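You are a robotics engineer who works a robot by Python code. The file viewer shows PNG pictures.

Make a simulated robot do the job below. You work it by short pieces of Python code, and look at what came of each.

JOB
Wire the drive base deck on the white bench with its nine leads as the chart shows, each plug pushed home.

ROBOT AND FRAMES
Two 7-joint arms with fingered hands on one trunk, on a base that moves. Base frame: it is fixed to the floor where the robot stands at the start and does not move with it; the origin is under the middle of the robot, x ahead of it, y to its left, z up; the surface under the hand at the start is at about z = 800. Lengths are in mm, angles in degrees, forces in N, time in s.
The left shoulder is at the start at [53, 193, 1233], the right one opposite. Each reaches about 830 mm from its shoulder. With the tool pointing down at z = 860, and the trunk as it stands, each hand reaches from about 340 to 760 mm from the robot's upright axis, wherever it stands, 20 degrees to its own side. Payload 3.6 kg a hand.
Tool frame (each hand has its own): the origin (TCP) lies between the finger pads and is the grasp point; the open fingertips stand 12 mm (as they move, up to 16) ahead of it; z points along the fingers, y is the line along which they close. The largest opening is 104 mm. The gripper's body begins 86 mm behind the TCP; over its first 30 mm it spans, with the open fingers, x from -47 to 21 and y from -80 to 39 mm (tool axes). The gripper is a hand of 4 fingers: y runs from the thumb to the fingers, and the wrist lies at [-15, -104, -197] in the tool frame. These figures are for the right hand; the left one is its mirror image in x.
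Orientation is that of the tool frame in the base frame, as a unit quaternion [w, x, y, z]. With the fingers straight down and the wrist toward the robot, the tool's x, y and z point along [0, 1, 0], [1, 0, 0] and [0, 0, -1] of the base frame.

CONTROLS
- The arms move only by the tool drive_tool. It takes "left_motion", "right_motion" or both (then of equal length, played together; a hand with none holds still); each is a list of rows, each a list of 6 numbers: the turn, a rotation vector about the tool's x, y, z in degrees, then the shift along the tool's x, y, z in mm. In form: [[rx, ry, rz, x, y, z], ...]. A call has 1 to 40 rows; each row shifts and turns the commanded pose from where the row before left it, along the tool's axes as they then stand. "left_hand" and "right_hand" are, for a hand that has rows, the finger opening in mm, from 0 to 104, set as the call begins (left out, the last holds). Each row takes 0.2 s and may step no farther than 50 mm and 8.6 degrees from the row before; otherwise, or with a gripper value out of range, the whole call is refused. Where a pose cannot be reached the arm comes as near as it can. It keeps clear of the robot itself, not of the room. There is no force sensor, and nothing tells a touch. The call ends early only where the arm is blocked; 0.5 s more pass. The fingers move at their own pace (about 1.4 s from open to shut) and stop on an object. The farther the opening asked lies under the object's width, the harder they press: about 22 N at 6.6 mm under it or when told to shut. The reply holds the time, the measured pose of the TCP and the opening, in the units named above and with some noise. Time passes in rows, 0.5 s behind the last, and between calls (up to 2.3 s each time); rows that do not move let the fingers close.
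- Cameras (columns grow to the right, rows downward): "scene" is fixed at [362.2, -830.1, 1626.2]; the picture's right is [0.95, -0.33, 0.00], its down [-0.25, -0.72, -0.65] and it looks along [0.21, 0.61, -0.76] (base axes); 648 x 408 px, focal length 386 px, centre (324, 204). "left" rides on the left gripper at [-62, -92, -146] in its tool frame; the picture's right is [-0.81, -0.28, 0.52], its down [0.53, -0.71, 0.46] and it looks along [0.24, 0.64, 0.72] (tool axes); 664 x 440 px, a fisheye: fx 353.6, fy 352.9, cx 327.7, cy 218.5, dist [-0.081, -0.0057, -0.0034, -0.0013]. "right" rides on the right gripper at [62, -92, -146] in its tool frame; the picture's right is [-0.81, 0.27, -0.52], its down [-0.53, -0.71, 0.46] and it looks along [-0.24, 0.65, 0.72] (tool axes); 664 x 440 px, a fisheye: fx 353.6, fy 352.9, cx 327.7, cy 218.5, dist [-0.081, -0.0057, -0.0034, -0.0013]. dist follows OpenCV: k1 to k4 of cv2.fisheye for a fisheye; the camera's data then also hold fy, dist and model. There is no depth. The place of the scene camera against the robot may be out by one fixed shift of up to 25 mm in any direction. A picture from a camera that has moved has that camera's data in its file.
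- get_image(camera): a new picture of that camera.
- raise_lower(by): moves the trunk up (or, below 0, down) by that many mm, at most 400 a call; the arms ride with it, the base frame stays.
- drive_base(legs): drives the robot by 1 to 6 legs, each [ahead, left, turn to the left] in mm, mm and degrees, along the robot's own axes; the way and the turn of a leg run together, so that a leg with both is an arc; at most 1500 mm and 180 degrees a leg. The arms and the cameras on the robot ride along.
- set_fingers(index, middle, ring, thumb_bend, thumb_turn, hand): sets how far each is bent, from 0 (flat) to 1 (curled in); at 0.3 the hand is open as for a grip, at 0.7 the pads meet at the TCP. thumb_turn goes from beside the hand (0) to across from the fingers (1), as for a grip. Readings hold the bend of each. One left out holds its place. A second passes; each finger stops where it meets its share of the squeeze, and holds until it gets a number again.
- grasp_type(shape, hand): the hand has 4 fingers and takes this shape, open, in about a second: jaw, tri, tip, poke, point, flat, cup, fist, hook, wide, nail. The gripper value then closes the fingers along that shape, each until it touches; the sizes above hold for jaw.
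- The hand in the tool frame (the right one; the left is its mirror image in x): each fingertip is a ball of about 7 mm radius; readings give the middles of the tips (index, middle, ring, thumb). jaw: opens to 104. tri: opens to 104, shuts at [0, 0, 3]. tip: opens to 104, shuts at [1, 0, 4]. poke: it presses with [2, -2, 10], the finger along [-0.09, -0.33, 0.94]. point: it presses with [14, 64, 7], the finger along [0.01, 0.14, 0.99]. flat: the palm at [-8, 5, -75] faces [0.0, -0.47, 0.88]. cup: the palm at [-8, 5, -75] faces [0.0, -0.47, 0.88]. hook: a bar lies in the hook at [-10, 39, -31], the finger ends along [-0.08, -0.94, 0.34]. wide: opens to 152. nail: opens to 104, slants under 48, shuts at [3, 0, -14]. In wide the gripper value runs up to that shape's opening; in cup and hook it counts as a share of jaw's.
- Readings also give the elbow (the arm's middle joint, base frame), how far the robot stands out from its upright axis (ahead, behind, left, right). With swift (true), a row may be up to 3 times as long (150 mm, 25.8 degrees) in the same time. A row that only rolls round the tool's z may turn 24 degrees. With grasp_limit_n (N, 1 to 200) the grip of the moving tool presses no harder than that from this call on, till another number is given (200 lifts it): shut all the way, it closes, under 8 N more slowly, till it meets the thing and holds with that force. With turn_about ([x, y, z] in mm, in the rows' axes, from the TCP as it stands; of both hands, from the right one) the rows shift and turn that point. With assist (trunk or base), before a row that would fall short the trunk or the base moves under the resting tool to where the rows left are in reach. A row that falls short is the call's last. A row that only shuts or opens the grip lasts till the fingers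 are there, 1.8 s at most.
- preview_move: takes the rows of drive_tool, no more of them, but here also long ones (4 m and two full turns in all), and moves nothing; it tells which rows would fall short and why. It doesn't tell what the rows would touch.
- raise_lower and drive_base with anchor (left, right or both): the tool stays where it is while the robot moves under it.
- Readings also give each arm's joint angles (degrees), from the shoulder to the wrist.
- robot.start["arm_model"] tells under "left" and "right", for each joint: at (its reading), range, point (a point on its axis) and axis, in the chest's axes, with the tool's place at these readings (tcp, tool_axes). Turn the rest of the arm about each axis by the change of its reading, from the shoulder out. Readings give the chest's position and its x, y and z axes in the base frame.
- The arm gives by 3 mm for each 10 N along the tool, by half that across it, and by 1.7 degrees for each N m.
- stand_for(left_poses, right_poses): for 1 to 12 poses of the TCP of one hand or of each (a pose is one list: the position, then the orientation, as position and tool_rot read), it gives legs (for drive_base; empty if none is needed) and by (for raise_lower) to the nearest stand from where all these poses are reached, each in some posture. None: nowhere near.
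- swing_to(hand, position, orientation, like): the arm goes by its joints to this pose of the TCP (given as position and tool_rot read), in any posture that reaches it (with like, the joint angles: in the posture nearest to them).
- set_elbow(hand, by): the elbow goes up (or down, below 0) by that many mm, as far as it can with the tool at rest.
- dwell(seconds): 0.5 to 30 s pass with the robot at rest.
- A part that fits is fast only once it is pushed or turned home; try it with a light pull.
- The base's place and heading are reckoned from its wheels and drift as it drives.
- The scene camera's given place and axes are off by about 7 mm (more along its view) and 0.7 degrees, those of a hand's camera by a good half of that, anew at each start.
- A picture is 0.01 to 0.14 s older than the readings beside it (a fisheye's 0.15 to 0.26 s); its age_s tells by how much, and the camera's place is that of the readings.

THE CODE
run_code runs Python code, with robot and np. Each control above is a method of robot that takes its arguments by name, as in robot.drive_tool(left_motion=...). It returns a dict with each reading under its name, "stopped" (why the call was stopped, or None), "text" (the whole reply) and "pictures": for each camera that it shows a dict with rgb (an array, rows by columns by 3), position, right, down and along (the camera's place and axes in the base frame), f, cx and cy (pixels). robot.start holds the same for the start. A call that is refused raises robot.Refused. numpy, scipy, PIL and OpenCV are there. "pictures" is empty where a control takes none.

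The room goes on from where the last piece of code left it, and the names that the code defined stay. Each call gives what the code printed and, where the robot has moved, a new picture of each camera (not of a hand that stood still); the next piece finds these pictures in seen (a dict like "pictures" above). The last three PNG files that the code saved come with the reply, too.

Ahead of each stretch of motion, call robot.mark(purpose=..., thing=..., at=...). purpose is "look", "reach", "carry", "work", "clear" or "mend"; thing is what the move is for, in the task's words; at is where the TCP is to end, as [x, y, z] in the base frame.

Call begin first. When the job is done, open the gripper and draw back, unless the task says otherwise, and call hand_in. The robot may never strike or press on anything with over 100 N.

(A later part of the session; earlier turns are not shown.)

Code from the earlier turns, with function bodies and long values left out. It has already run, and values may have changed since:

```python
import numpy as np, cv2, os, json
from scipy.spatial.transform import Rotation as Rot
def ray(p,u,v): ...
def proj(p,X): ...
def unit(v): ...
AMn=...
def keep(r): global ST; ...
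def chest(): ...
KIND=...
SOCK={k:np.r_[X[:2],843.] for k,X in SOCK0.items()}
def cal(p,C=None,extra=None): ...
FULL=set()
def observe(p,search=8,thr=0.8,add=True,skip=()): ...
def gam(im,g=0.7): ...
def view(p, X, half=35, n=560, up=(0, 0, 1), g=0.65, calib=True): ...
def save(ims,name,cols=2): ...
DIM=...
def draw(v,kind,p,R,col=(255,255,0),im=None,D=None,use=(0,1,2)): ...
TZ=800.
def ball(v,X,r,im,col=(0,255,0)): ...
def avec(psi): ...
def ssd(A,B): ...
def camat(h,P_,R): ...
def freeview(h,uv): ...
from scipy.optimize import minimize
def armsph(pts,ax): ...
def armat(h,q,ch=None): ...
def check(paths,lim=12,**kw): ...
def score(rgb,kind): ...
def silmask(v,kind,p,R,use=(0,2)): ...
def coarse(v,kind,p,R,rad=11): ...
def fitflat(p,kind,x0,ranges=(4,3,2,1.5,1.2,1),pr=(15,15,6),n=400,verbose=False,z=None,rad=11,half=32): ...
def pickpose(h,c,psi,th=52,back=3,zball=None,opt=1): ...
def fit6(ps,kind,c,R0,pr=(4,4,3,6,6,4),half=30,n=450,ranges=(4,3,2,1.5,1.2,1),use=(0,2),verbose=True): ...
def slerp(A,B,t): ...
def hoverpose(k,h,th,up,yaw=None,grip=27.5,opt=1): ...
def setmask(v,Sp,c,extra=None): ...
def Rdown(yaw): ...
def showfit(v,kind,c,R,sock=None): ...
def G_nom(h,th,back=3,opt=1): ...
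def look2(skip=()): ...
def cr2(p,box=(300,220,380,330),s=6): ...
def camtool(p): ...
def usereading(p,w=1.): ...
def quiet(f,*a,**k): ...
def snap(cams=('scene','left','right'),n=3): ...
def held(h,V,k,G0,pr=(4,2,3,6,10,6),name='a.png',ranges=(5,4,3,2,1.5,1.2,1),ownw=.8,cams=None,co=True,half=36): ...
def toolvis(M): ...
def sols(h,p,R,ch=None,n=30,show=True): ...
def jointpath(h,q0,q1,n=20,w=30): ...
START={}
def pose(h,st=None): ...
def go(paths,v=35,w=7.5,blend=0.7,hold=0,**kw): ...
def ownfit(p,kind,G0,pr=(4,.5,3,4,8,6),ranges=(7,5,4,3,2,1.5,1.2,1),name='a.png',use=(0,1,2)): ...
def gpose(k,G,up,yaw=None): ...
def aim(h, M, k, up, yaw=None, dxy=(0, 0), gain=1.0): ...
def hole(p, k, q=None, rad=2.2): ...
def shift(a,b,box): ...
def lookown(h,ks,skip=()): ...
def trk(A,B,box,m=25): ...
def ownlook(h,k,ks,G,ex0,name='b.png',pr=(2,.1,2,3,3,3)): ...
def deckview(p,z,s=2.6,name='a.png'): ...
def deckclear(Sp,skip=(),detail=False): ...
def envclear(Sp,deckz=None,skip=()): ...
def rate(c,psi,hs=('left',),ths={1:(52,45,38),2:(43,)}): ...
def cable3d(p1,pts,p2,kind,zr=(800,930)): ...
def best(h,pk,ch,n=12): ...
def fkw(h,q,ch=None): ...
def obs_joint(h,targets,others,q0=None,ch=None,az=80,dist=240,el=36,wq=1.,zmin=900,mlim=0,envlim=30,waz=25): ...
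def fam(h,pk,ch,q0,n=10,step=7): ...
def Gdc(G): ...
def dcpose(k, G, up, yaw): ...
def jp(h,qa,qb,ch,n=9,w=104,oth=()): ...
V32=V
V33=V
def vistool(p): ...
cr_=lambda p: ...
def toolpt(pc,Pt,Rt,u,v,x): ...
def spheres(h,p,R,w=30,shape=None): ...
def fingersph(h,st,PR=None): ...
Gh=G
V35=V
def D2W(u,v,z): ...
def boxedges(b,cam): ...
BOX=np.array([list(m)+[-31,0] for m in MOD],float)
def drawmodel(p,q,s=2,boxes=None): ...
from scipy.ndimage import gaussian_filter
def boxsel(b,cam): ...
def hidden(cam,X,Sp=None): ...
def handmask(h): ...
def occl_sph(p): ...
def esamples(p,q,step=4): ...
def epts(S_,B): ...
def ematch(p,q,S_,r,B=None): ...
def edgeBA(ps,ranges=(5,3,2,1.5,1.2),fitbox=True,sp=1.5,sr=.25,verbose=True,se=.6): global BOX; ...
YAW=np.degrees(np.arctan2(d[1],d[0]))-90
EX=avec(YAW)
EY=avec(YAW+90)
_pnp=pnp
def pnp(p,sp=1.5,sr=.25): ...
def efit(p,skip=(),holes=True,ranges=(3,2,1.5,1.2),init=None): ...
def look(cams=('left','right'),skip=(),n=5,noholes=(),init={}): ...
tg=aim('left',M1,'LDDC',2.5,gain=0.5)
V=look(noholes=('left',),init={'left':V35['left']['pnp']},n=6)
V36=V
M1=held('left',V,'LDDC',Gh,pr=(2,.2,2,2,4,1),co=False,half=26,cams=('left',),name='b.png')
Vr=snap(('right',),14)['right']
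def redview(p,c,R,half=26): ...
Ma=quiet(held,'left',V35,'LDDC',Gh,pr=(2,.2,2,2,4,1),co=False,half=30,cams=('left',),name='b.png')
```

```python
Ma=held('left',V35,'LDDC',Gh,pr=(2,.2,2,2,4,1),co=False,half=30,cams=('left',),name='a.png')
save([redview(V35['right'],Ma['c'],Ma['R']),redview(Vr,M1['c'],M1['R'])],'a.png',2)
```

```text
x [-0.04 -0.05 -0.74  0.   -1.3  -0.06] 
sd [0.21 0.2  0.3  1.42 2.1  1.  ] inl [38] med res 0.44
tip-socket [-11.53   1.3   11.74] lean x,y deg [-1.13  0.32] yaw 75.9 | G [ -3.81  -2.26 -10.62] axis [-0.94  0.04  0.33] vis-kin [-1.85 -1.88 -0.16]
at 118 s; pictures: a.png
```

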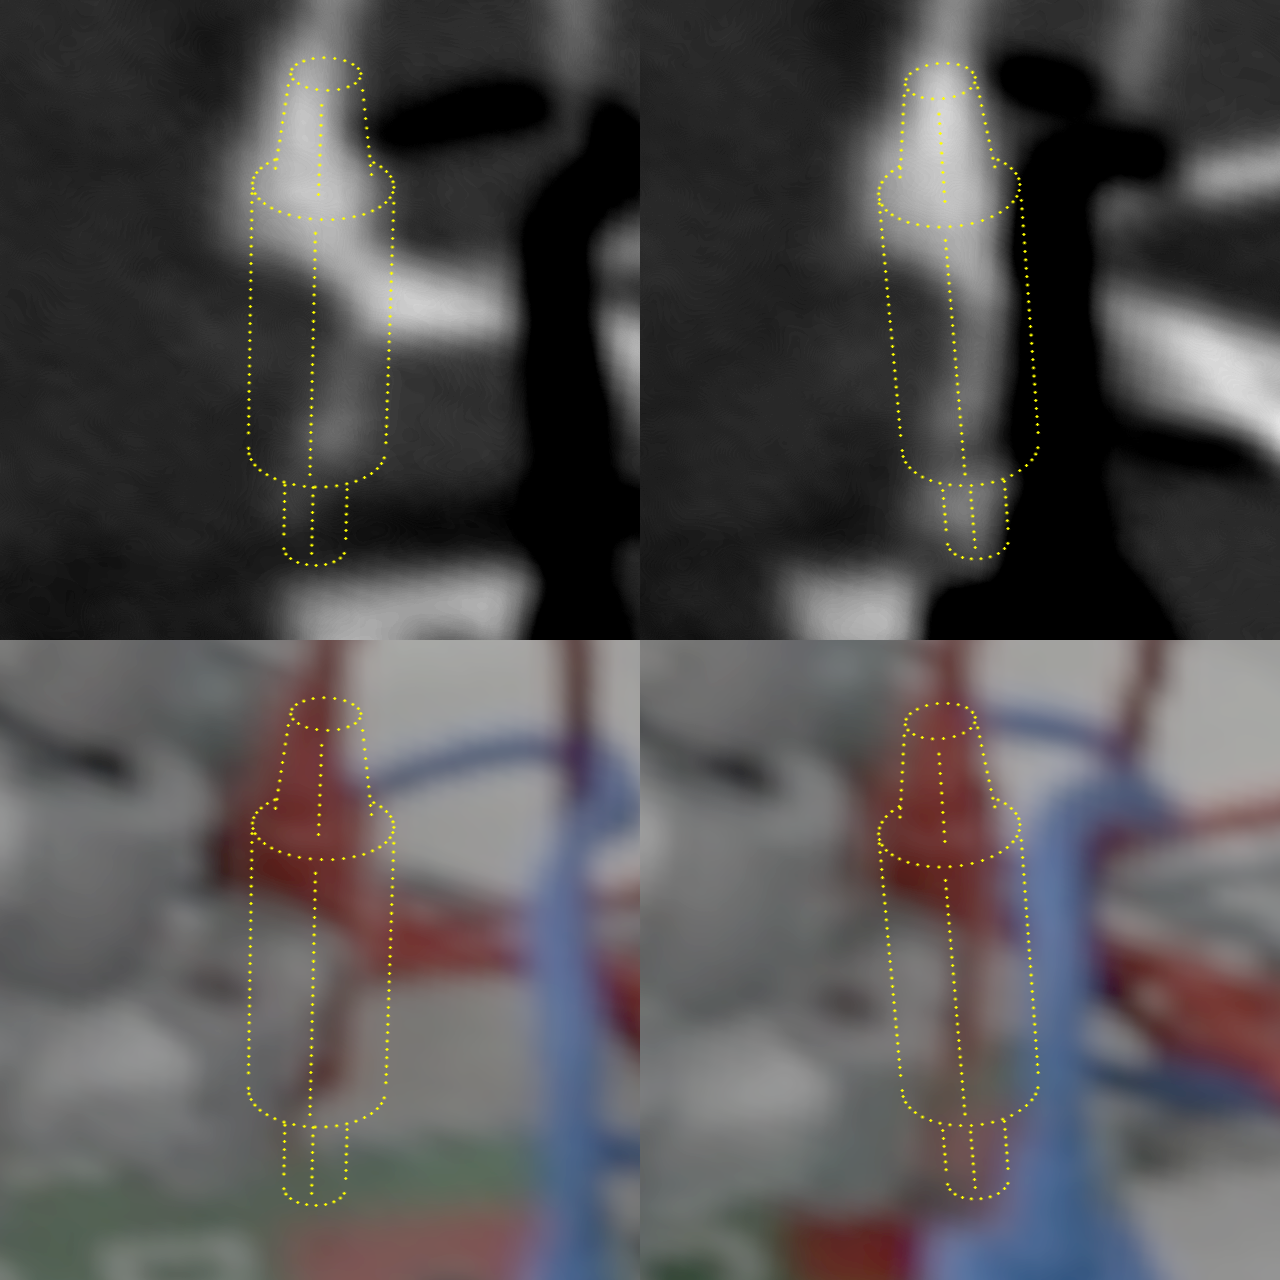

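```python
def nudge(h,tip,d,dlean=(0,0),dyaw=0):
    # turn about the tip so that the plug's downward axis gains dlean (deg in x,y), then shift by d
    P_,R_=pose(h);dR=Rot.from_rotvec(np.radians([dlean[1],-dlean[0],dyaw])).as_matrix();return tip+dR@(P_-tip)+np.array(d,float),dR@R_
START['left']=(toolvis(M1),M1['R']@M1['G'][1].T)
t1=nudge('left',M1['tip'],[0.1,-2.3,-.5],(0,-3))
robot.mark(purpose='work',thing='press red plug into LEFT DRIVE DC',at=(t1[0]+[0,0,-13]).round().tolist())
r=go({'left':[t1]},v=2,w=1.5,hold=1)
r=go({'left':[(t1[0]+[0,0,-5],t1[1])]},v=1.7,hold=2);print(ST['left_fingertips'])
V=look(noholes=('left',),init={'left':V36['left']['pnp']},n=8);V37=V
M1=held('left',V,'LDDC',Gh,pr=(2,.2,2,4,3,1),co=False,half=26,cams=('left',),name='b.png')
save([redview(V['right'],M1['c'],M1['R'])],'a.png',1)
```

```text
left at [619.1  17.1 864.8] err [1.7  3.16 1.78] 0.44 deg w 4.2 q [  11.   30.   22.   89.  107.  -77. -164.] elbow [211.8, 68.0, 965.3] t 119.1
left at [617.1  16.7 858.5] err [-0.3   2.76  0.48] 0.50 deg w 4.6 q [  12.   30.   22.   88.  107.  -77. -165.] elbow [216.3, 64.1, 964.5] t 120.6
[[-4.2, 7.4, -15.3], [8.7, -2.5, -59.0], [25.5, -4.6, -65.2], [-3.9, -12.1, -14.6]]
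left 0 419 med 0.42 [-0.22 -0.02 -0.42  1.44 -3.37 -0.12] sd [0.31 0.25 0.12]
right 11 674 med 0.24 [-0.    0.05 -0.03  0.31  1.09  0.48] sd [0.2  0.19 0.18]
x [-0.39 -0.05 -1.62 -0.2  -1.73 -0.04] 
sd [0.21 0.2  0.32 1.66 2.34 1.  ] inl [31] med res 0.44
tip-socket [ 1.66 -4.87 -1.58] lean x,y deg [-0.84 -2.54] yaw 75.6 | G [-3.17 -2.29 -9.92] axis [-0.95  0.03  0.32] vis-kin [-0.24 -3.52  1.17]
at 121 s; pictures: scene, left, b.png, a.png
```

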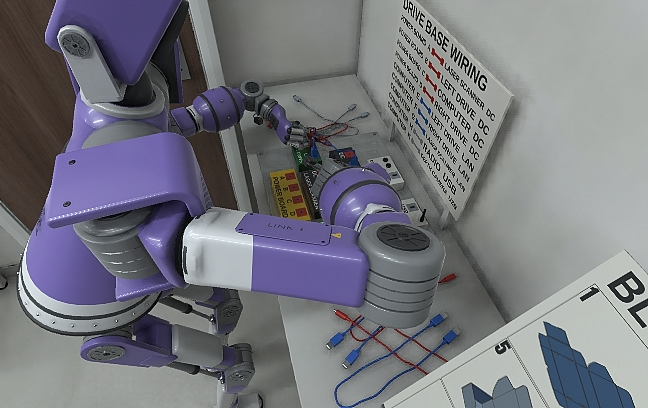

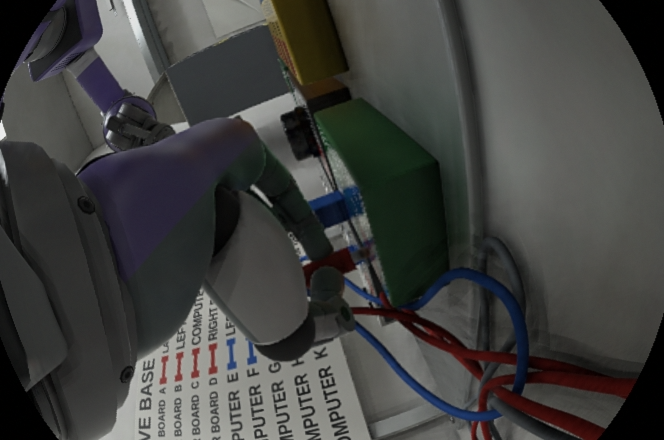

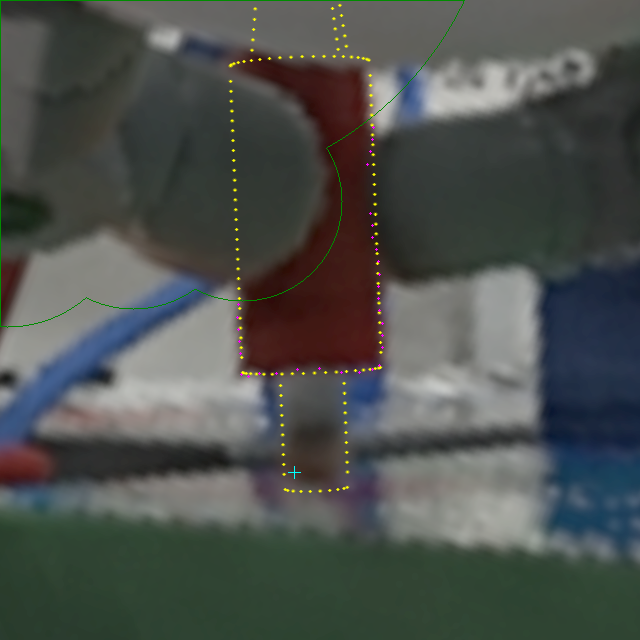

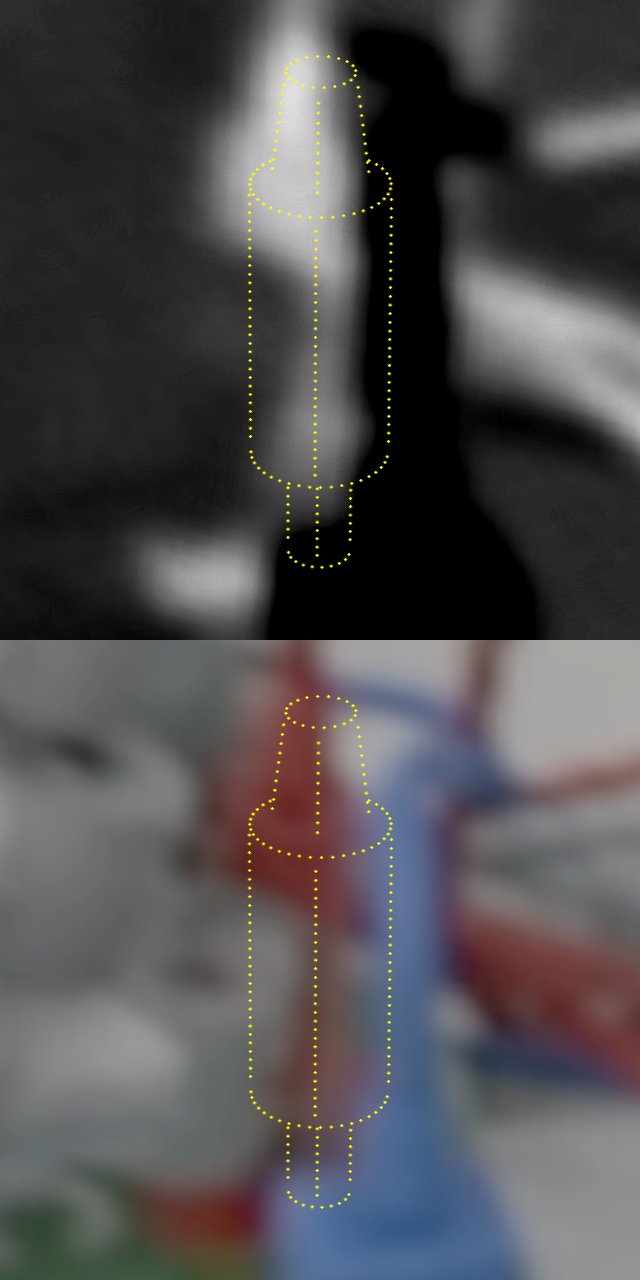

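```python
def bigview(p,k,half=70,n=1300,g=.5,off=(0,0,0),extra=None):
    q=cal(p,extra=p['pnp']);v=view(q,SOCK[k]+off,half,n,calib=False,g=g);im=v['rgb'].copy()
    S_=esamples(p,q,2);X,_=epts(S_,BOX)
    for u in proj(v,X): cv2.circle(im,(int(round(u[0])),int(round(u[1]))),1,(255,0,255),-1)
    for kk in FULL: im=draw(v,KIND[kk],SOCK[kk]+[0,0,DIM[KIND[kk]]['L']/2],Rdown(YAW),im=im,use=(0,))
    t=np.linspace(0,6.28,40)
    for u in proj(v,SOCK[k]+3.1*np.c_[np.cos(t),np.sin(t),0*t]): cv2.circle(im,(int(round(u[0])),int(round(u[1]))),1,(0,255,255),-1)
    return im
save([bigview(V37['left'],'LDDC')[350:1100]],'a.png',1);save([bigview(V36['left'],'LDDC')[350:1100]],'b.png',1)
for Vv in (V35,V36,V37): print(camtool(Vv['left'])[0],vistool(Vv['left'])[0],Vv['left']['st']['left_position'])
```

```text
[605.94  20.62 872.73] [604.65  18.02 872.94] [606.5, 19.9, 873.1]
[617.83  18.53 862.64] [617.3   15.1  863.24] [617.7, 17.7, 863.0]
[616.46  17.39 859.19] [616.86  13.18 859.67] [617.1, 16.7, 858.5]
at 121 s; pictures: a.png, b.png
```

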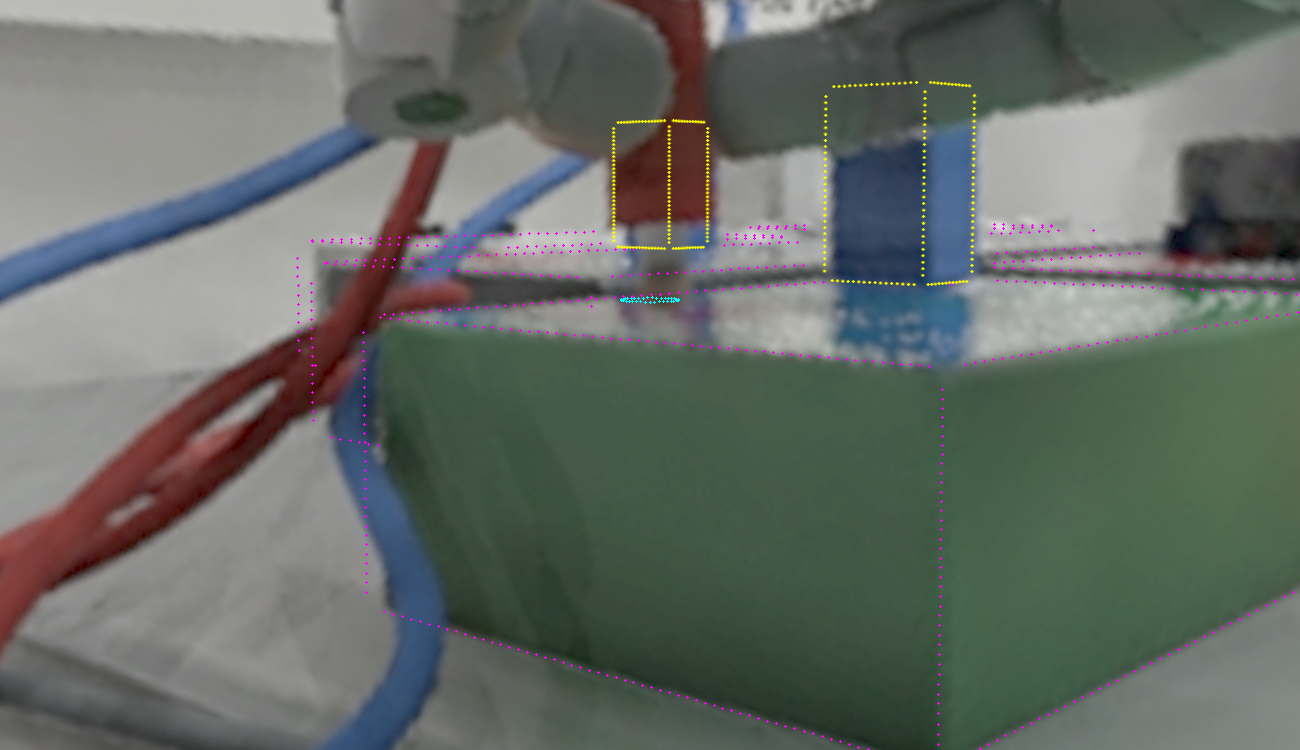

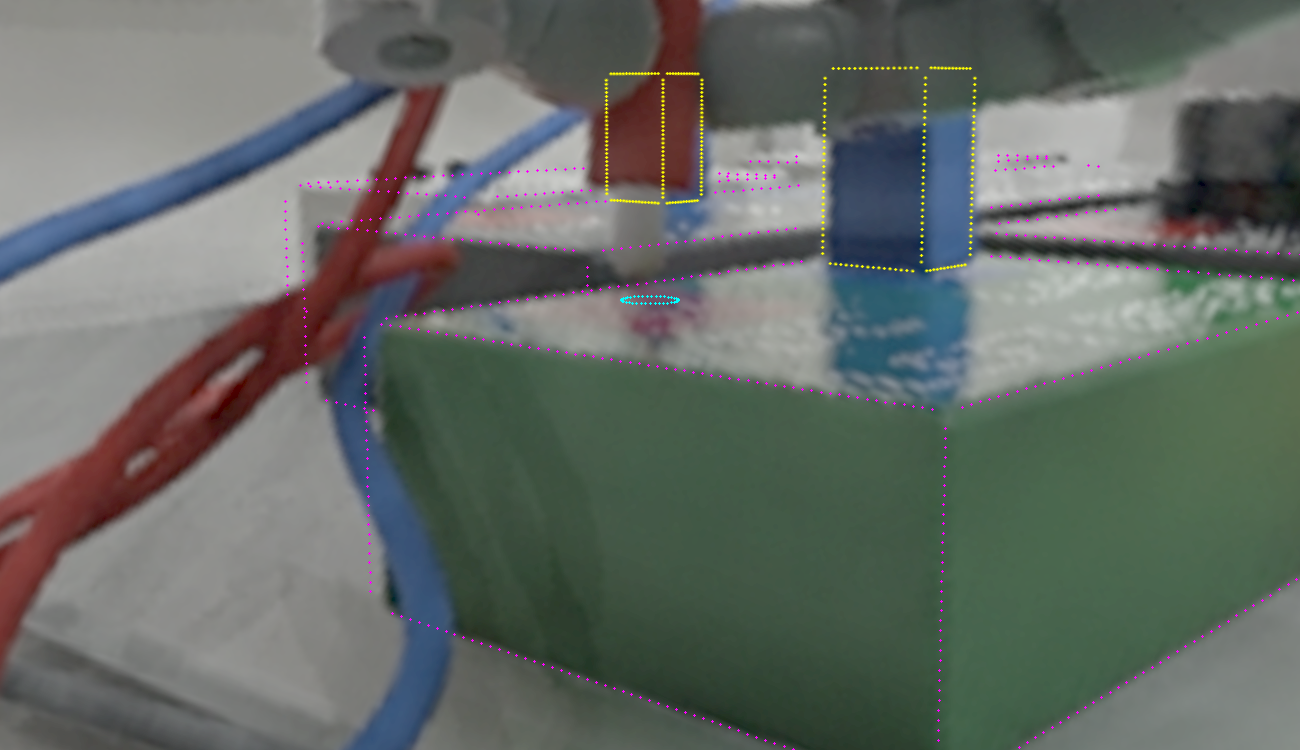

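```python
P_,R_=pose('left')
r=go({'left':[(P_+[0,0,-4],R_)]},v=1.5,hold=2);print(ST['left_fingertips'])
V=look(('left',),noholes=('left',),init={'left':V37['left']['pnp']},n=6);V38=V
M1=held('left',V,'LDDC',M1['G'],pr=(2,.2,2,4,3,1),co=False,half=26,cams=('left',),name='b.png')
save([bigview(V['left'],'LDDC')[350:900]],'a.png',1)
```

```text
left at [618.3  15.8 858.6] err [0.9  1.86 4.58] 0.36 deg w 4.0 q [  12.   30.   22.   88.  107.  -77. -165.] elbow [214.8, 64.1, 964.4] t 122.3
[[-6.0, 8.1, -13.9], [8.7, -2.5, -59.0], [25.5, -4.6, -65.2], [-2.0, -11.5, -14.2]]
left 0 427 med 0.39 [-0.14 -0.06 -0.26 -0.1  -3.12  0.43] sd [0.3  0.23 0.12]
x [ 0.17 -0.02 -0.02 -1.42  0.42 -0.04] 
sd [0.22 0.2  0.32 1.76 2.5  1.  ] inl [31] med res 0.39
tip-socket [ 2.19 -5.33 -2.29] lean x,y deg [ 0.14 -1.31] yaw 75.7 | G [-3.33 -2.31 -9.84] axis [-0.94  0.01  0.33] vis-kin [-1.3  -3.57  0.57]
at 122 s; pictures: scene, b.png, a.png
```

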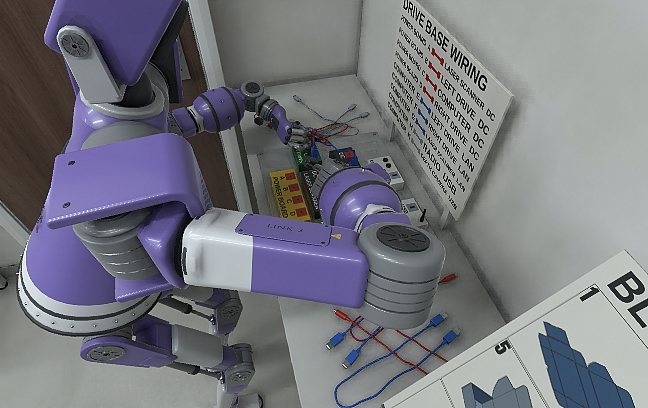

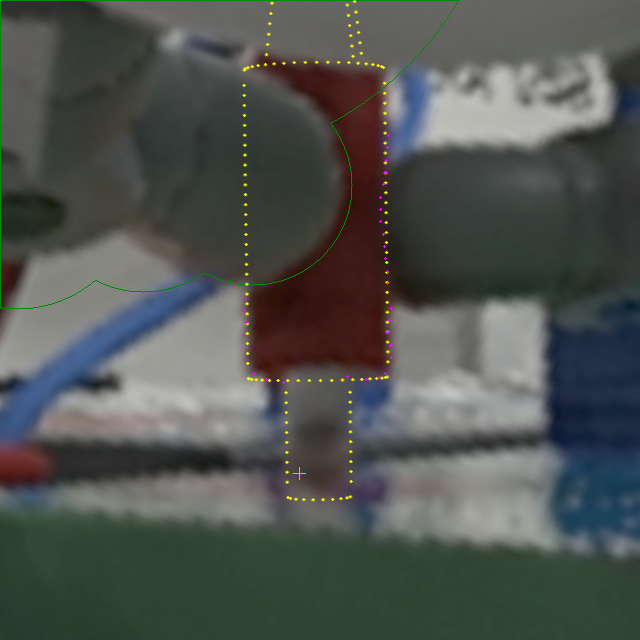

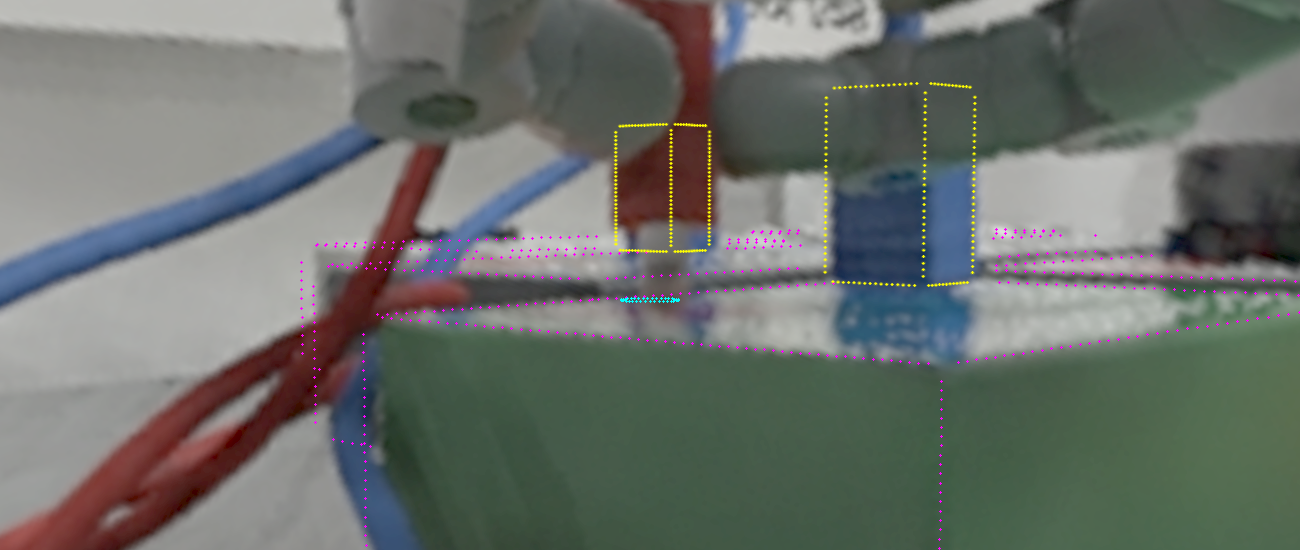

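```python
P_,R_=pose('left')
r=go({'left':[(P_+[0,0,8.5],R_)]},v=4,hold=2);print(ST['left_fingertips'])
V=snap(('left',),6);V['right']=snap(('right',),20)['right'];efit(V['right']);efit(V['left'],holes=False,init=V38['left']['pnp']);V39=V
M1=held('left',V,'LDDC',M1['G'],pr=(2,.2,2,4,3,1),co=False,half=26,cams=('left',),name='b.png')
from scipy.signal import fftconvolve
def sharpen(p,sig=1.1,it=25):
    q=dict(p);a=(p['rgb'].astype(float)/255)**2.2+1e-3;u=a.copy()
    for i in range(it): u*=gaussian_filter(a/gaussian_filter(u,(sig,sig,0)),(sig,sig,0))
    q['rgb']=(np.clip(u,0,1)**(1/2.2)*255).astype(np.uint8);return q
ims=[]
for pp in (V35['right'],V['right']):
    v=view(cal(sharpen(pp),extra=pp['pnp']),SOCK['LDDC']+[-4,0,20],32,640,calib=False,g=.55);im=v['rgb'].copy()
    for z in np.arange(0,50,2): u=proj(v,SOCK['LDDC']+[0,0,z]);cv2.circle(im,(int(u[0]),int(u[1])),1,(0,255,255),-1)
    ims.append(im)
save(ims,'a.png')
```

```text
left at [618.1  17.9 863.2] err [0.7  3.96 0.68] 0.49 deg w 3.6 q [  12.   30.   22.   89.  107.  -77. -164.] elbow [215.2, 67.3, 963.4] t 123.8
[[-4.1, 8.6, -14.4], [8.7, -2.5, -59.0], [25.5, -4.6, -65.2], [-3.2, -12.0, -15.1]]
right 11 675 med 0.24 [ 0.02  0.06 -0.03  0.56  1.97 -0.06] sd [0.2  0.2  0.18]
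left 0 425 med 0.40 [-0.14 -0.07 -0.28  0.43 -3.83 -1.07] sd [0.29 0.25 0.13]
x [ 0.21 -0.02 -0.59  5.68 -4.13 -0.02] 
sd [0.21 0.2  0.31 1.61 2.25 1.  ] inl [32] med res 0.40
tip-socket [ 0.62 -5.25  1.47] lean x,y deg [-5.57 -5.36] yaw 75.7 | G [-3.33 -2.34 -9.22] axis [-0.96  0.11  0.26] vis-kin [-1.02 -3.85 -0.29]
at 124 s; pictures: scene, left, b.png, a.png
```

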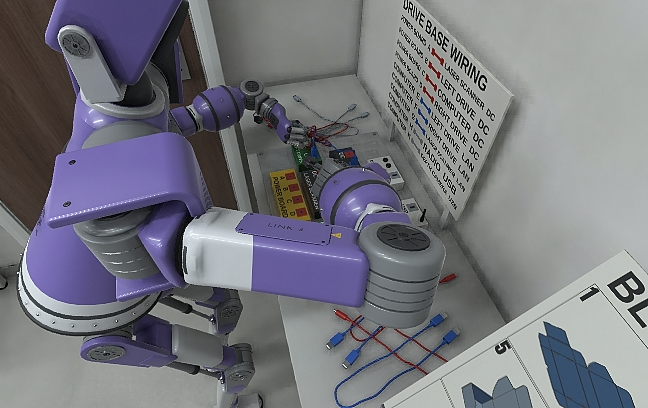

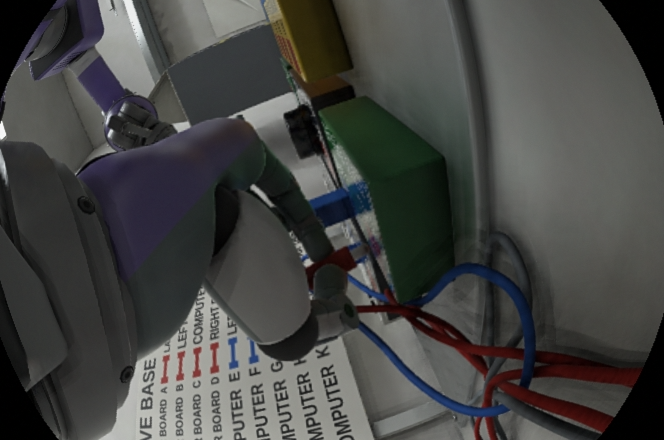

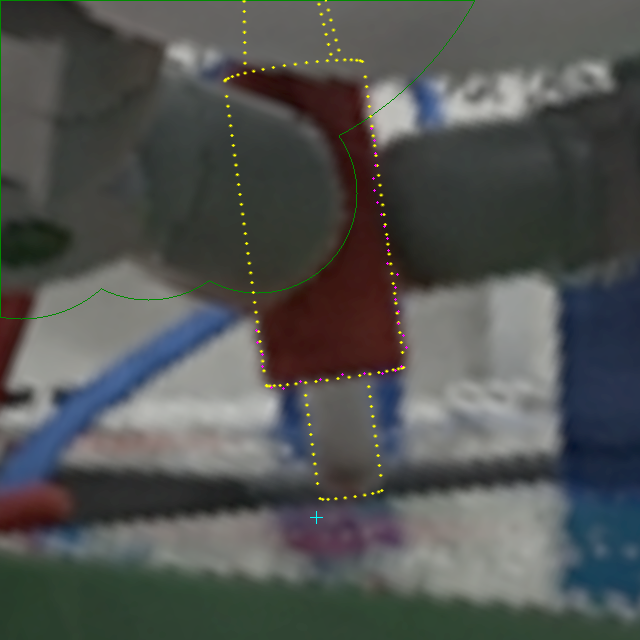

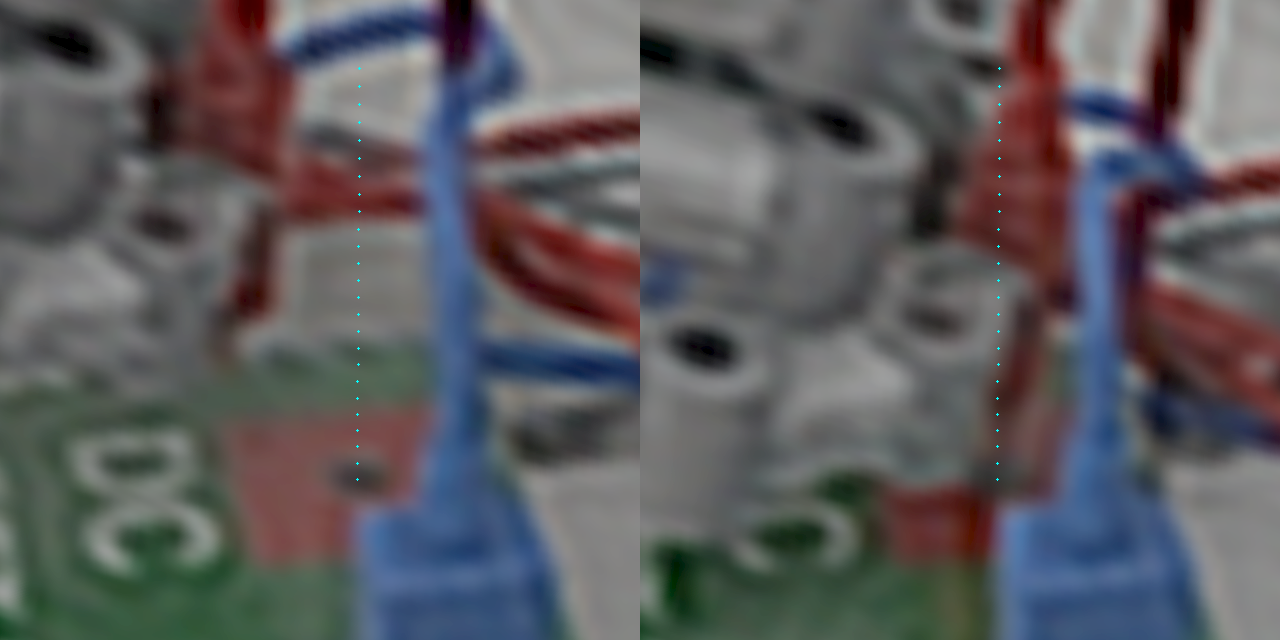

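```python
Vs=dict(V);Vs['right']=sharpen(V['right'],1.1,20)
def Gth(c,th,yy=0,sg=-1):
    a=unit(np.array([sg*np.cos(np.radians(th)),yy,np.sin(np.radians(th))]));y=unit(np.array([0,1,0.])-a*a[1]);return np.array(c,float),np.c_[a,y,np.cross(a,y)]
M=held('left',Vs,'LDDC',Gth([-3.6,-3.5,-11],7,.03),pr=(2,1.5,2,4,6,1),co=False,half=28,ranges=(2,1.5,1.2,1))
```

```text
x [ 0.56 -1.09  1.06  4.32  4.   -0.19] 
sd [0.08 0.13 0.11 0.57 0.41 0.98] inl [39, 80] med res 0.47
tip-socket [-2.91 -1.61  1.54] lean x,y deg [-9.37 -3.84] yaw 76.2 | G [ -4.31  -4.57 -11.98] axis [-0.98  0.1   0.19] vis-kin [-1.02 -3.85 -0.29]
at 124 s; pictures: a.png
```

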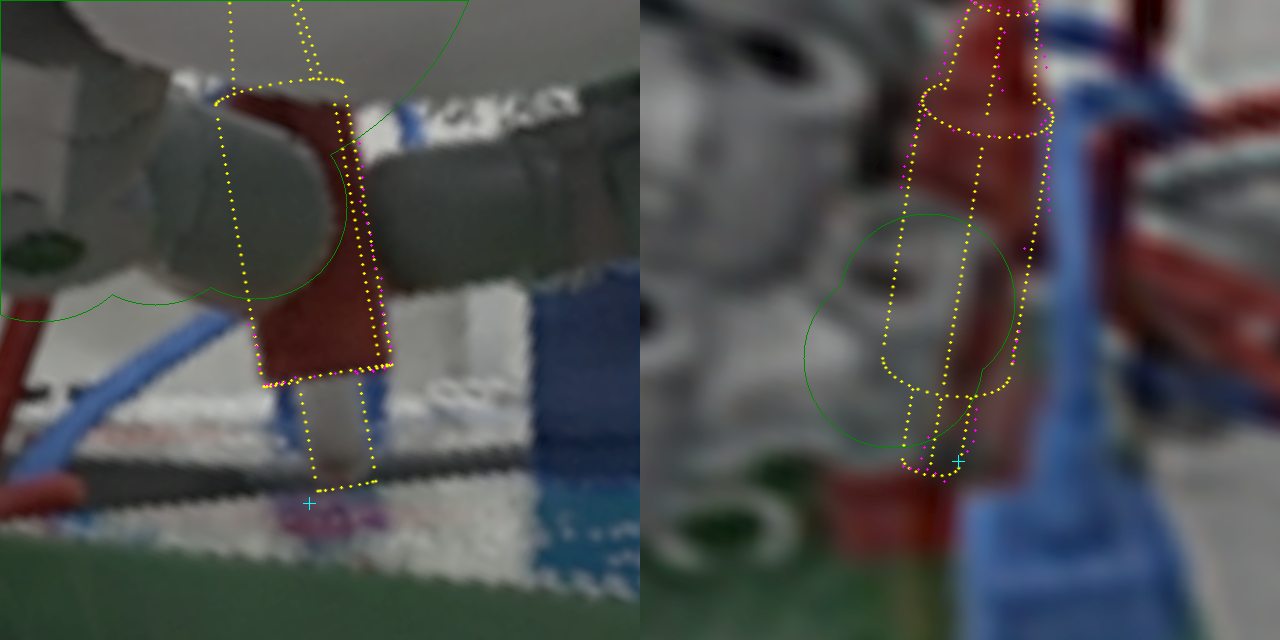

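```python
ims=[]
for pp in (V35['left'],V39['left']):
    v=view(pp,[330,-850,1150],700,800,g=.7);im=v['rgb'].copy()
    for q2 in (130,110,90,70):
        A=armat('right',np.array([20,q2,-25,125,21,-53,105.]));ball(v,A[1,:3],75,im)
    ims.append(im)
save(ims,'a.png')
v=view(V33['left'],[250,-850,400],1000,900,g=.7);im=v['rgb'].copy()
for y in (-600,-900,-1200,-1500):
    for x in range(-200,700,25):
        u=proj(v,[x,y,0]);cv2.circle(im,(int(u[0]),int(u[1])),2,(255,0,255),-1)
save([im],'b.png',1)
save([gam(robot.start['pictures'][c]['rgb'],.7) for c in ('left','right')],'c.png')
```

```text
at 124 s; pictures: a.png, b.png, c.png
```

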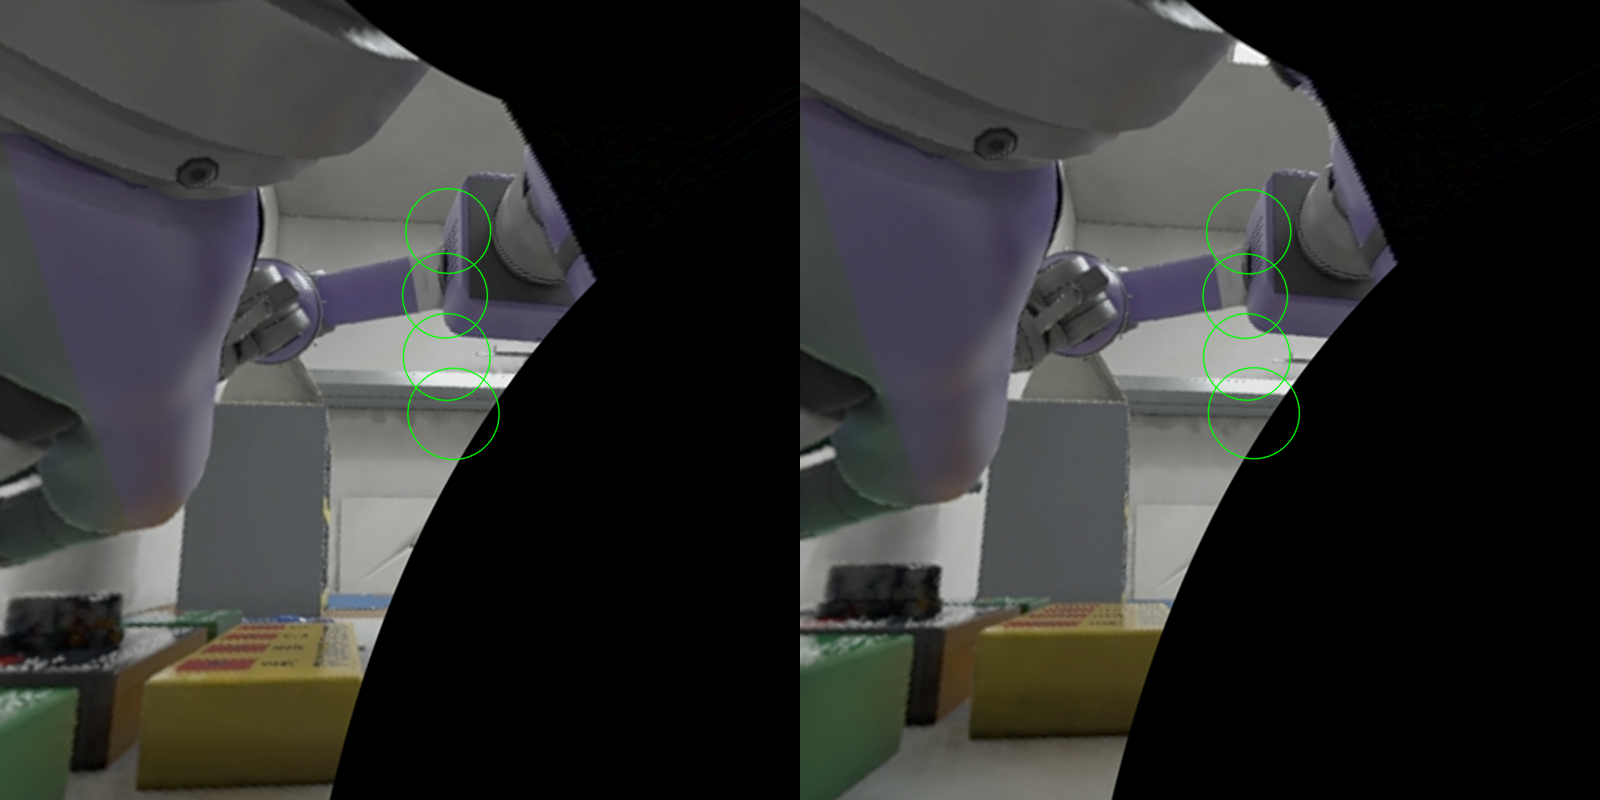

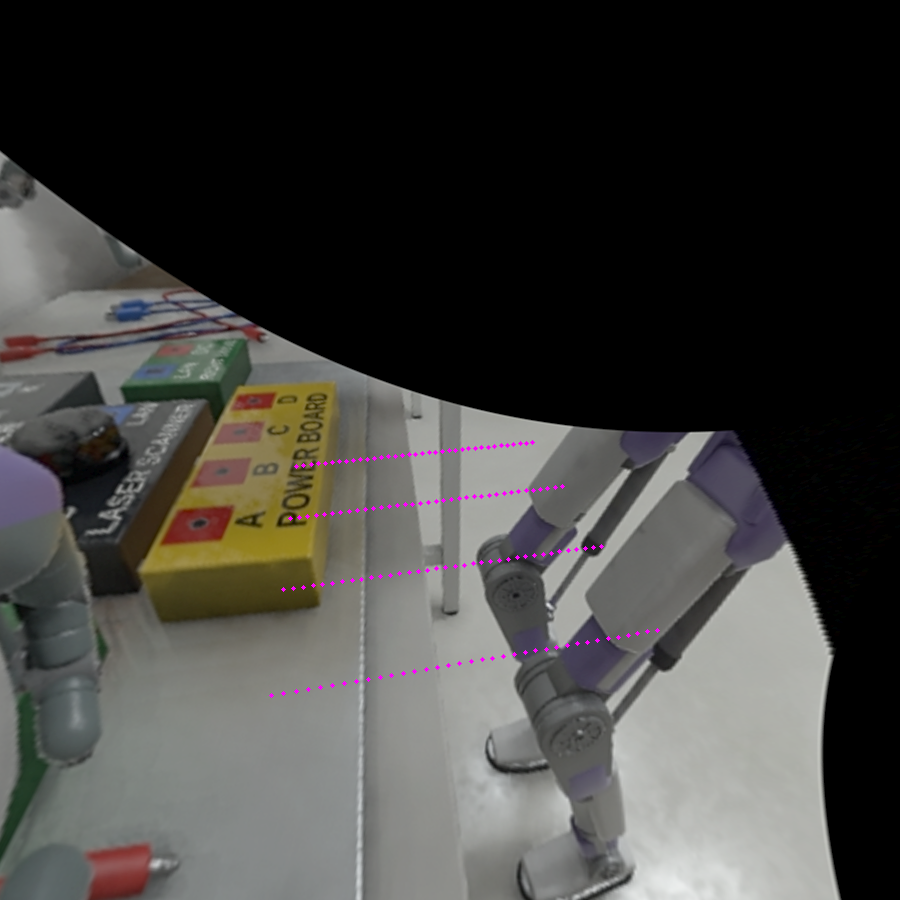

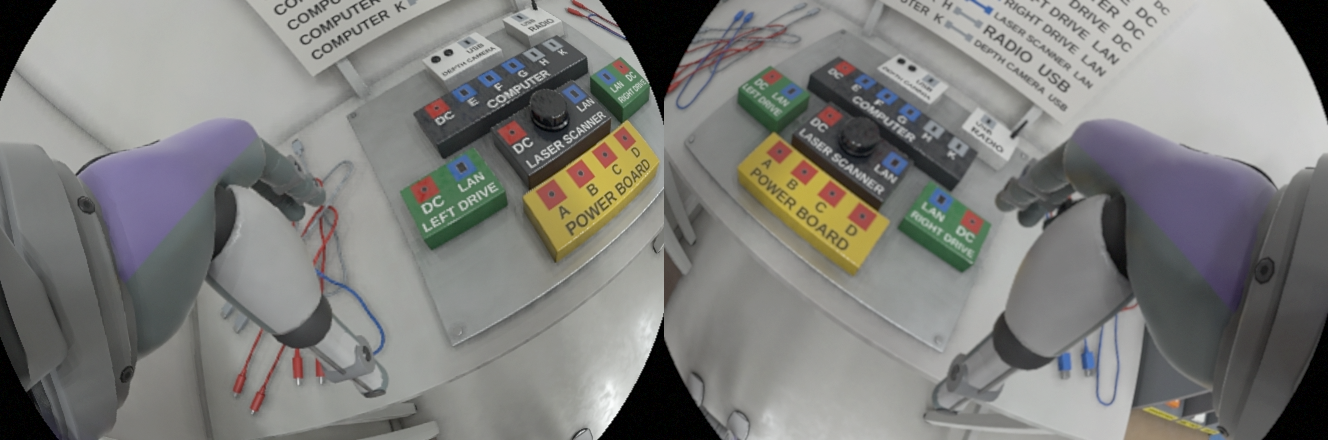

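```python
v=view(V35['left'],[330,-850,1150],700,800,g=.7)
for uv in ((324,405),(322,600),(182,600),(215,402),(300,357)):
    d=ray(v,*uv);print(uv,(v['position']+d*(-738-v['position'][1])/d[1]).round())
othL=[np.r_[spheres('left',*pose('left'),20),armat('left',ST['left_joint angles'])]]
Pl,Rl=pose('left');othL.append(np.r_[spheres('left',Pl-Rl[:,2]*35+[0,0,25],Rl,24)])
def obs2(h,targets,others,q0,ch=None,az=55,dist=210,el=18,wq=.2,mlim=15,envlim=40,waz=10,wel=4,w=104,cabz=898):
    ch=ch or chest();q0=np.array(q0,float);rng=AMn[h]['rng']
    def cost(x,rep=False):
        q=q0+x*10;p,R=fkw(h,q,ch);c=camat(h,p,R);Sp=spheres(h,p,R,w);A=armat(h,q,ch);J=wq*.01*x@x;info=[]
        J+=np.sum((np.maximum(0,mlim-np.minimum(q-rng[:,0],rng[:,1]-q))/3)**2)
        for X in targets:
            d=X-c['position'];L=np.linalg.norm(d);a=np.degrees(np.arctan2(d[1],d[0]));e=-np.degrees(np.arcsin(d[2]/L));uv=proj(c,X);fv=freeview(h,uv)
            J+=(((L-dist)/40)**2+(((a-az+180)%360-180)/waz)**2+((e-el)/wel)**2+(max(0,45-fv)/12)**2)/len(targets);info.append((round(L),round(a),round(e),uv.round().tolist()))
        cl=_envf(Sp);dk=min(deckclear_f(Sp),deckclear_f(A));J+=sum((max(0,35-v)/6)**2 for k,v in cl.items())+(max(0,22-dk)/4)**2
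        ca=_envf(A);J+=sum((max(0,envlim-v)/4)**2 for k,v in ca.items())
        dd=min(ssd(np.r_[Sp,A],o) for o in others);J+=(max(0,35-dd)/6)**2
        bd=bodyclear(np.r_[Sp,A[:7]],ch);J+=(max(0,25-bd)/6)**2
        if rep: print('q',q.round(),'tcp',p.round(),'cam',c['position'].round(),info,'env',round(min(cl.values())),round(min(ca.values())),'deck',round(dk),'other',round(dd),'body',round(bd),'J %.1f'%J)
        return J
    o=minimize(cost,np.zeros(7),method='BFGS',options=dict(eps=1e-3,maxiter=80));cost(o.x,True);q=q0+o.x*10;return o.fun,q,fkw(h,q,ch)
def _envf(Sp):
    x,y,z,r=Sp.T
    def bx(x0,x1,y0,y1,z0,z1): return np.linalg.norm([np.maximum(np.maximum(x0-x,x-x1),0),np.maximum(np.maximum(y0-y,y-y1),0),np.maximum(np.maximum(z0-z,z-z1),0)],axis=0)-r
    d=dict(left=(425-.053*(x-400))-y-r,door=np.minimum(bx(-900,430,336,900,0,3000),bx(160,305,285,400,1000,1035)),back=(890+.053*(y+150))-x-r,
      chart=np.linalg.norm([np.maximum(836+.045*(y+402)-x,0),np.maximum(np.maximum(-402-y,y-50),0),np.maximum(893-z,0)],axis=0)-r,poster=bx(440,2000,-2000,-738,0,1340),
      bench=np.linalg.norm([np.maximum(412+.05*y-x,0),np.maximum(z-TZ,0)],axis=0)-r)
    return {k:float(v.min()) for k,v in d.items()}
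def deckclear_f(Sp):
    d=Sp[:,:3]-SOCK['E'];u=d@EX;v=d@EY;z=d[:,2];r=Sp[:,3]
    o=[np.linalg.norm([np.maximum(np.maximum(a-u,u-b),0),np.maximum(np.maximum(c-v,v-e),0),np.maximum(z,0)],axis=0)-r for a,b,c,e in BOX[:,:4]]
    cyl=lambda a,b,rr,h:np.hypot(np.maximum(np.hypot(u-a,v-b)-rr,0),np.maximum(z-h,0))-r
    o+=[cyl(-102,-66,26,27),cyl(96,-238,4,47)]
    for k in FULL: q=SOCK[k]-SOCK['E'];o.append(cyl(q@EX,q@EY,8,55))
    return float(np.min(o))
def bodyclear(Sp,ch=None):
    cp,C=ch or chest();B=np.array([np.r_[cp+C@[-10,y,z],r] for y,z,r in((50,0,115),(-50,0,115),(0,-130,125),(0,-280,125),(0,220,110))]);return ssd(Sp,B)
res=[obs2('right',[SOCK['LDDC']],othL,q0,w=40) for q0 in ([90,20,-105,105,-14,-51,59],[60,10,-60,100,0,-40,0],[50,0,-50,100,0,-40,-40],[70,10,-70,90,40,40,0])]
```

```text
(324, 405) [ 464. -738. 1106.]
(322, 600) [ 457. -738.  824.]
(182, 600) [ 646. -738.  825.]
(215, 402) [ 624. -738. 1104.]
(300, 357) [ 503. -738. 1181.]
q [ 63.   7. -86.  91. -42. -46.  57.] tcp [665. -84. 904.] cam [ 491. -142.  904.] [(211, 55, 18, [131.0, 143.0])] env 74 92 deck 22 other 74 body 160 J 0.0
q [ 33.  -5. -54.  95. -43. -35.   9.] tcp [ 663. -109.  908.] cam [ 483. -145.  906.] [(218, 54, 18, [140.0, 84.0])] env 82 66 deck 22 other 83 body 26 J 0.1
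q [ 37.  -7. -52.  89.   4. -21. -35.] tcp [643. -39. 909.] cam [ 491. -141.  904.] [(210, 55, 18, [175.0, 200.0])] env 79 69 deck 37 other 38 body 37 J 0.0
q [  79.    9. -108.   84.   27.   89.  -58.] tcp [ 440. -139. 1091.] cam [ 483. -171.  916.] [(242, 58, 18, [239.0, 267.0])] env 63 84 deck 26 other 143 body 135 J 0.9
at 124 s; pictures: none, as the robot has not moved
```

```python
_,qo,po=res[0];qs=np.array(ST['right_joint angles']);ch=chest()
def segcost(h,qa,qb,others,w,n=12,rep=False,envlim=50):
    T=[];A=[]
    for t in np.linspace(0,1,n):
        q=qa*(1-t)+qb*t;p_,R=fkw(h,q,ch);T.append(p_);A.append(np.r_[spheres(h,p_,R,w),armat(h,q,ch)])
    T=np.array(T);d=unit(T[-1]-T[0]);s=np.clip((T-T[0])@d,0,np.linalg.norm(T[-1]-T[0]));dev=np.linalg.norm(T-T[0]-s[:,None]*d,axis=1).max();sink=min(T[0,2],T[-1,2])-T[:,2].min()
    J=(max(0,dev-130)/10)**2+(max(0,sink-20)/5)**2+np.sum(np.linalg.norm(np.diff(T,axis=0),axis=1))/400+np.abs(qb-qa).max()/100;rows=[]
    for a in A:
        e=min(_envf(a).values());dk=deckclear_f(a);o=min(ssd(a,x) for x in others);b=bodyclear(a[:21],ch);rows.append((e,dk,o,b))
        J+=((max(0,envlim-e)/8)**2+(max(0,25-dk)/4)**2+(max(0,45-o)/8)**2+(max(0,30-b)/8)**2)/3
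    if rep: print('dev %.0f sink %.0f'%(dev,sink),'env/deck/other/body',np.array(rows).round().astype(int).T.tolist(),T[::2].round().tolist())
    return J
rng=AMn['right']['rng']
def tot(x,rep=False):
    qm=x*10;return segcost('right',qs,qm,othL,40,rep=rep)+segcost('right',qm,qo,othL,40,rep=rep)+np.sum((np.maximum(0,4-np.minimum(qm-rng[:,0],rng[:,1]-qm))/2)**2)+(max(0,12-abs(qm[1]-90))/4)**2
outs=[]
for q0 in ([25,105,-15,138,5,-52,80],[35,72,-25,138,5,-52,80]):
    o=minimize(tot,np.array(q0)/10,method='BFGS',options=dict(eps=1e-3,maxiter=40));print(o.fun,(o.x*10).round());tot(o.x,True);outs.append(o)
```

```text
168.24723207549314 [-47.  19.   9. 145. -99. -12.  38.]
dev 149 sink 8 env/deck/other/body [[15, -37, -49, -18, -17, 10, 54, 61, 71, 84, 103, 127], [75, 86, 118, 172, 211, 233, 247, 251, 245, 234, 221, 206], [268, 349, 412, 458, 467, 469, 466, 459, 447, 432, 413, 391], [177, 195, 209, 219, 224, 224, 219, 209, 195, 167, 128, 81]] [[647.0, -285.0, 930.0], [676.0, -440.0, 933.0], [641.0, -562.0, 933.0], [571.0, -628.0, 927.0], [501.0, -636.0, 923.0], [458.0, -603.0, 930.0]]
dev 57 sink 15 env/deck/other/body [[127, 99, 72, 51, 50, 60, 61, 57, 56, 66, 75, 74], [206, 168, 128, 93, 50, 25, 34, 42, 23, 25, 26, 22], [391, 383, 376, 353, 328, 280, 230, 181, 137, 103, 82, 74], [81, 61, 47, 39, 32, 30, 38, 55, 79, 108, 140, 160]] [[449.0, -580.0, 941.0], [510.0, -508.0, 900.0], [576.0, -397.0, 889.0], [620.0, -269.0, 904.0], [635.0, -158.0, 919.0], [647.0, -93.0, 912.0]]
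168.3229626691661 [-45.  20.   7. 145. -94. -12.  32.]
dev 148 sink 8 env/deck/other/body [[15, -37, -49, -19, -18, 9, 52, 59, 69, 83, 104, 129], [75, 86, 119, 174, 213, 235, 249, 252, 245, 232, 217, 202], [268, 350, 413, 459, 467, 469, 466, 459, 447, 432, 412, 390], [177, 195, 209, 219, 224, 224, 219, 210, 195, 167, 128, 79]] [[647.0, -285.0, 930.0], [677.0, -443.0, 933.0], [642.0, -566.0, 933.0], [573.0, -632.0, 927.0], [506.0, -638.0, 922.0], [466.0, -602.0, 931.0]]
dev 56 sink 13 env/deck/other/body [[129, 97, 67, 50, 51, 61, 61, 57, 57, 67, 75, 74], [202, 164, 125, 91, 48, 27, 36, 42, 23, 24, 25, 22], [390, 383, 374, 351, 327, 277, 226, 178, 135, 102, 82, 74], [79, 61, 49, 42, 33, 32, 41, 58, 82, 110, 141, 160]] [[459.0, -578.0, 944.0], [518.0, -505.0, 902.0], [581.0, -392.0, 890.0], [623.0, -266.0, 905.0], [637.0, -157.0, 919.0], [647.0, -93.0, 912.0]]
at 124 s; pictures: none, as the robot has not moved
```

```python
sc=cal(V32['scene'])
for uv in ((625,251),(500,332),(385,406)):
    d=ray(sc,*uv);print(uv,(sc['position']+d*(-738-sc['position'][1])/d[1]).round())
```

```text
(625, 251) [ 644. -738. 1338.]
(500, 332) [ 569. -738. 1231.]
(385, 406) [ 465. -738. 1087.]
at 124 s; pictures: none, as the robot has not moved
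```

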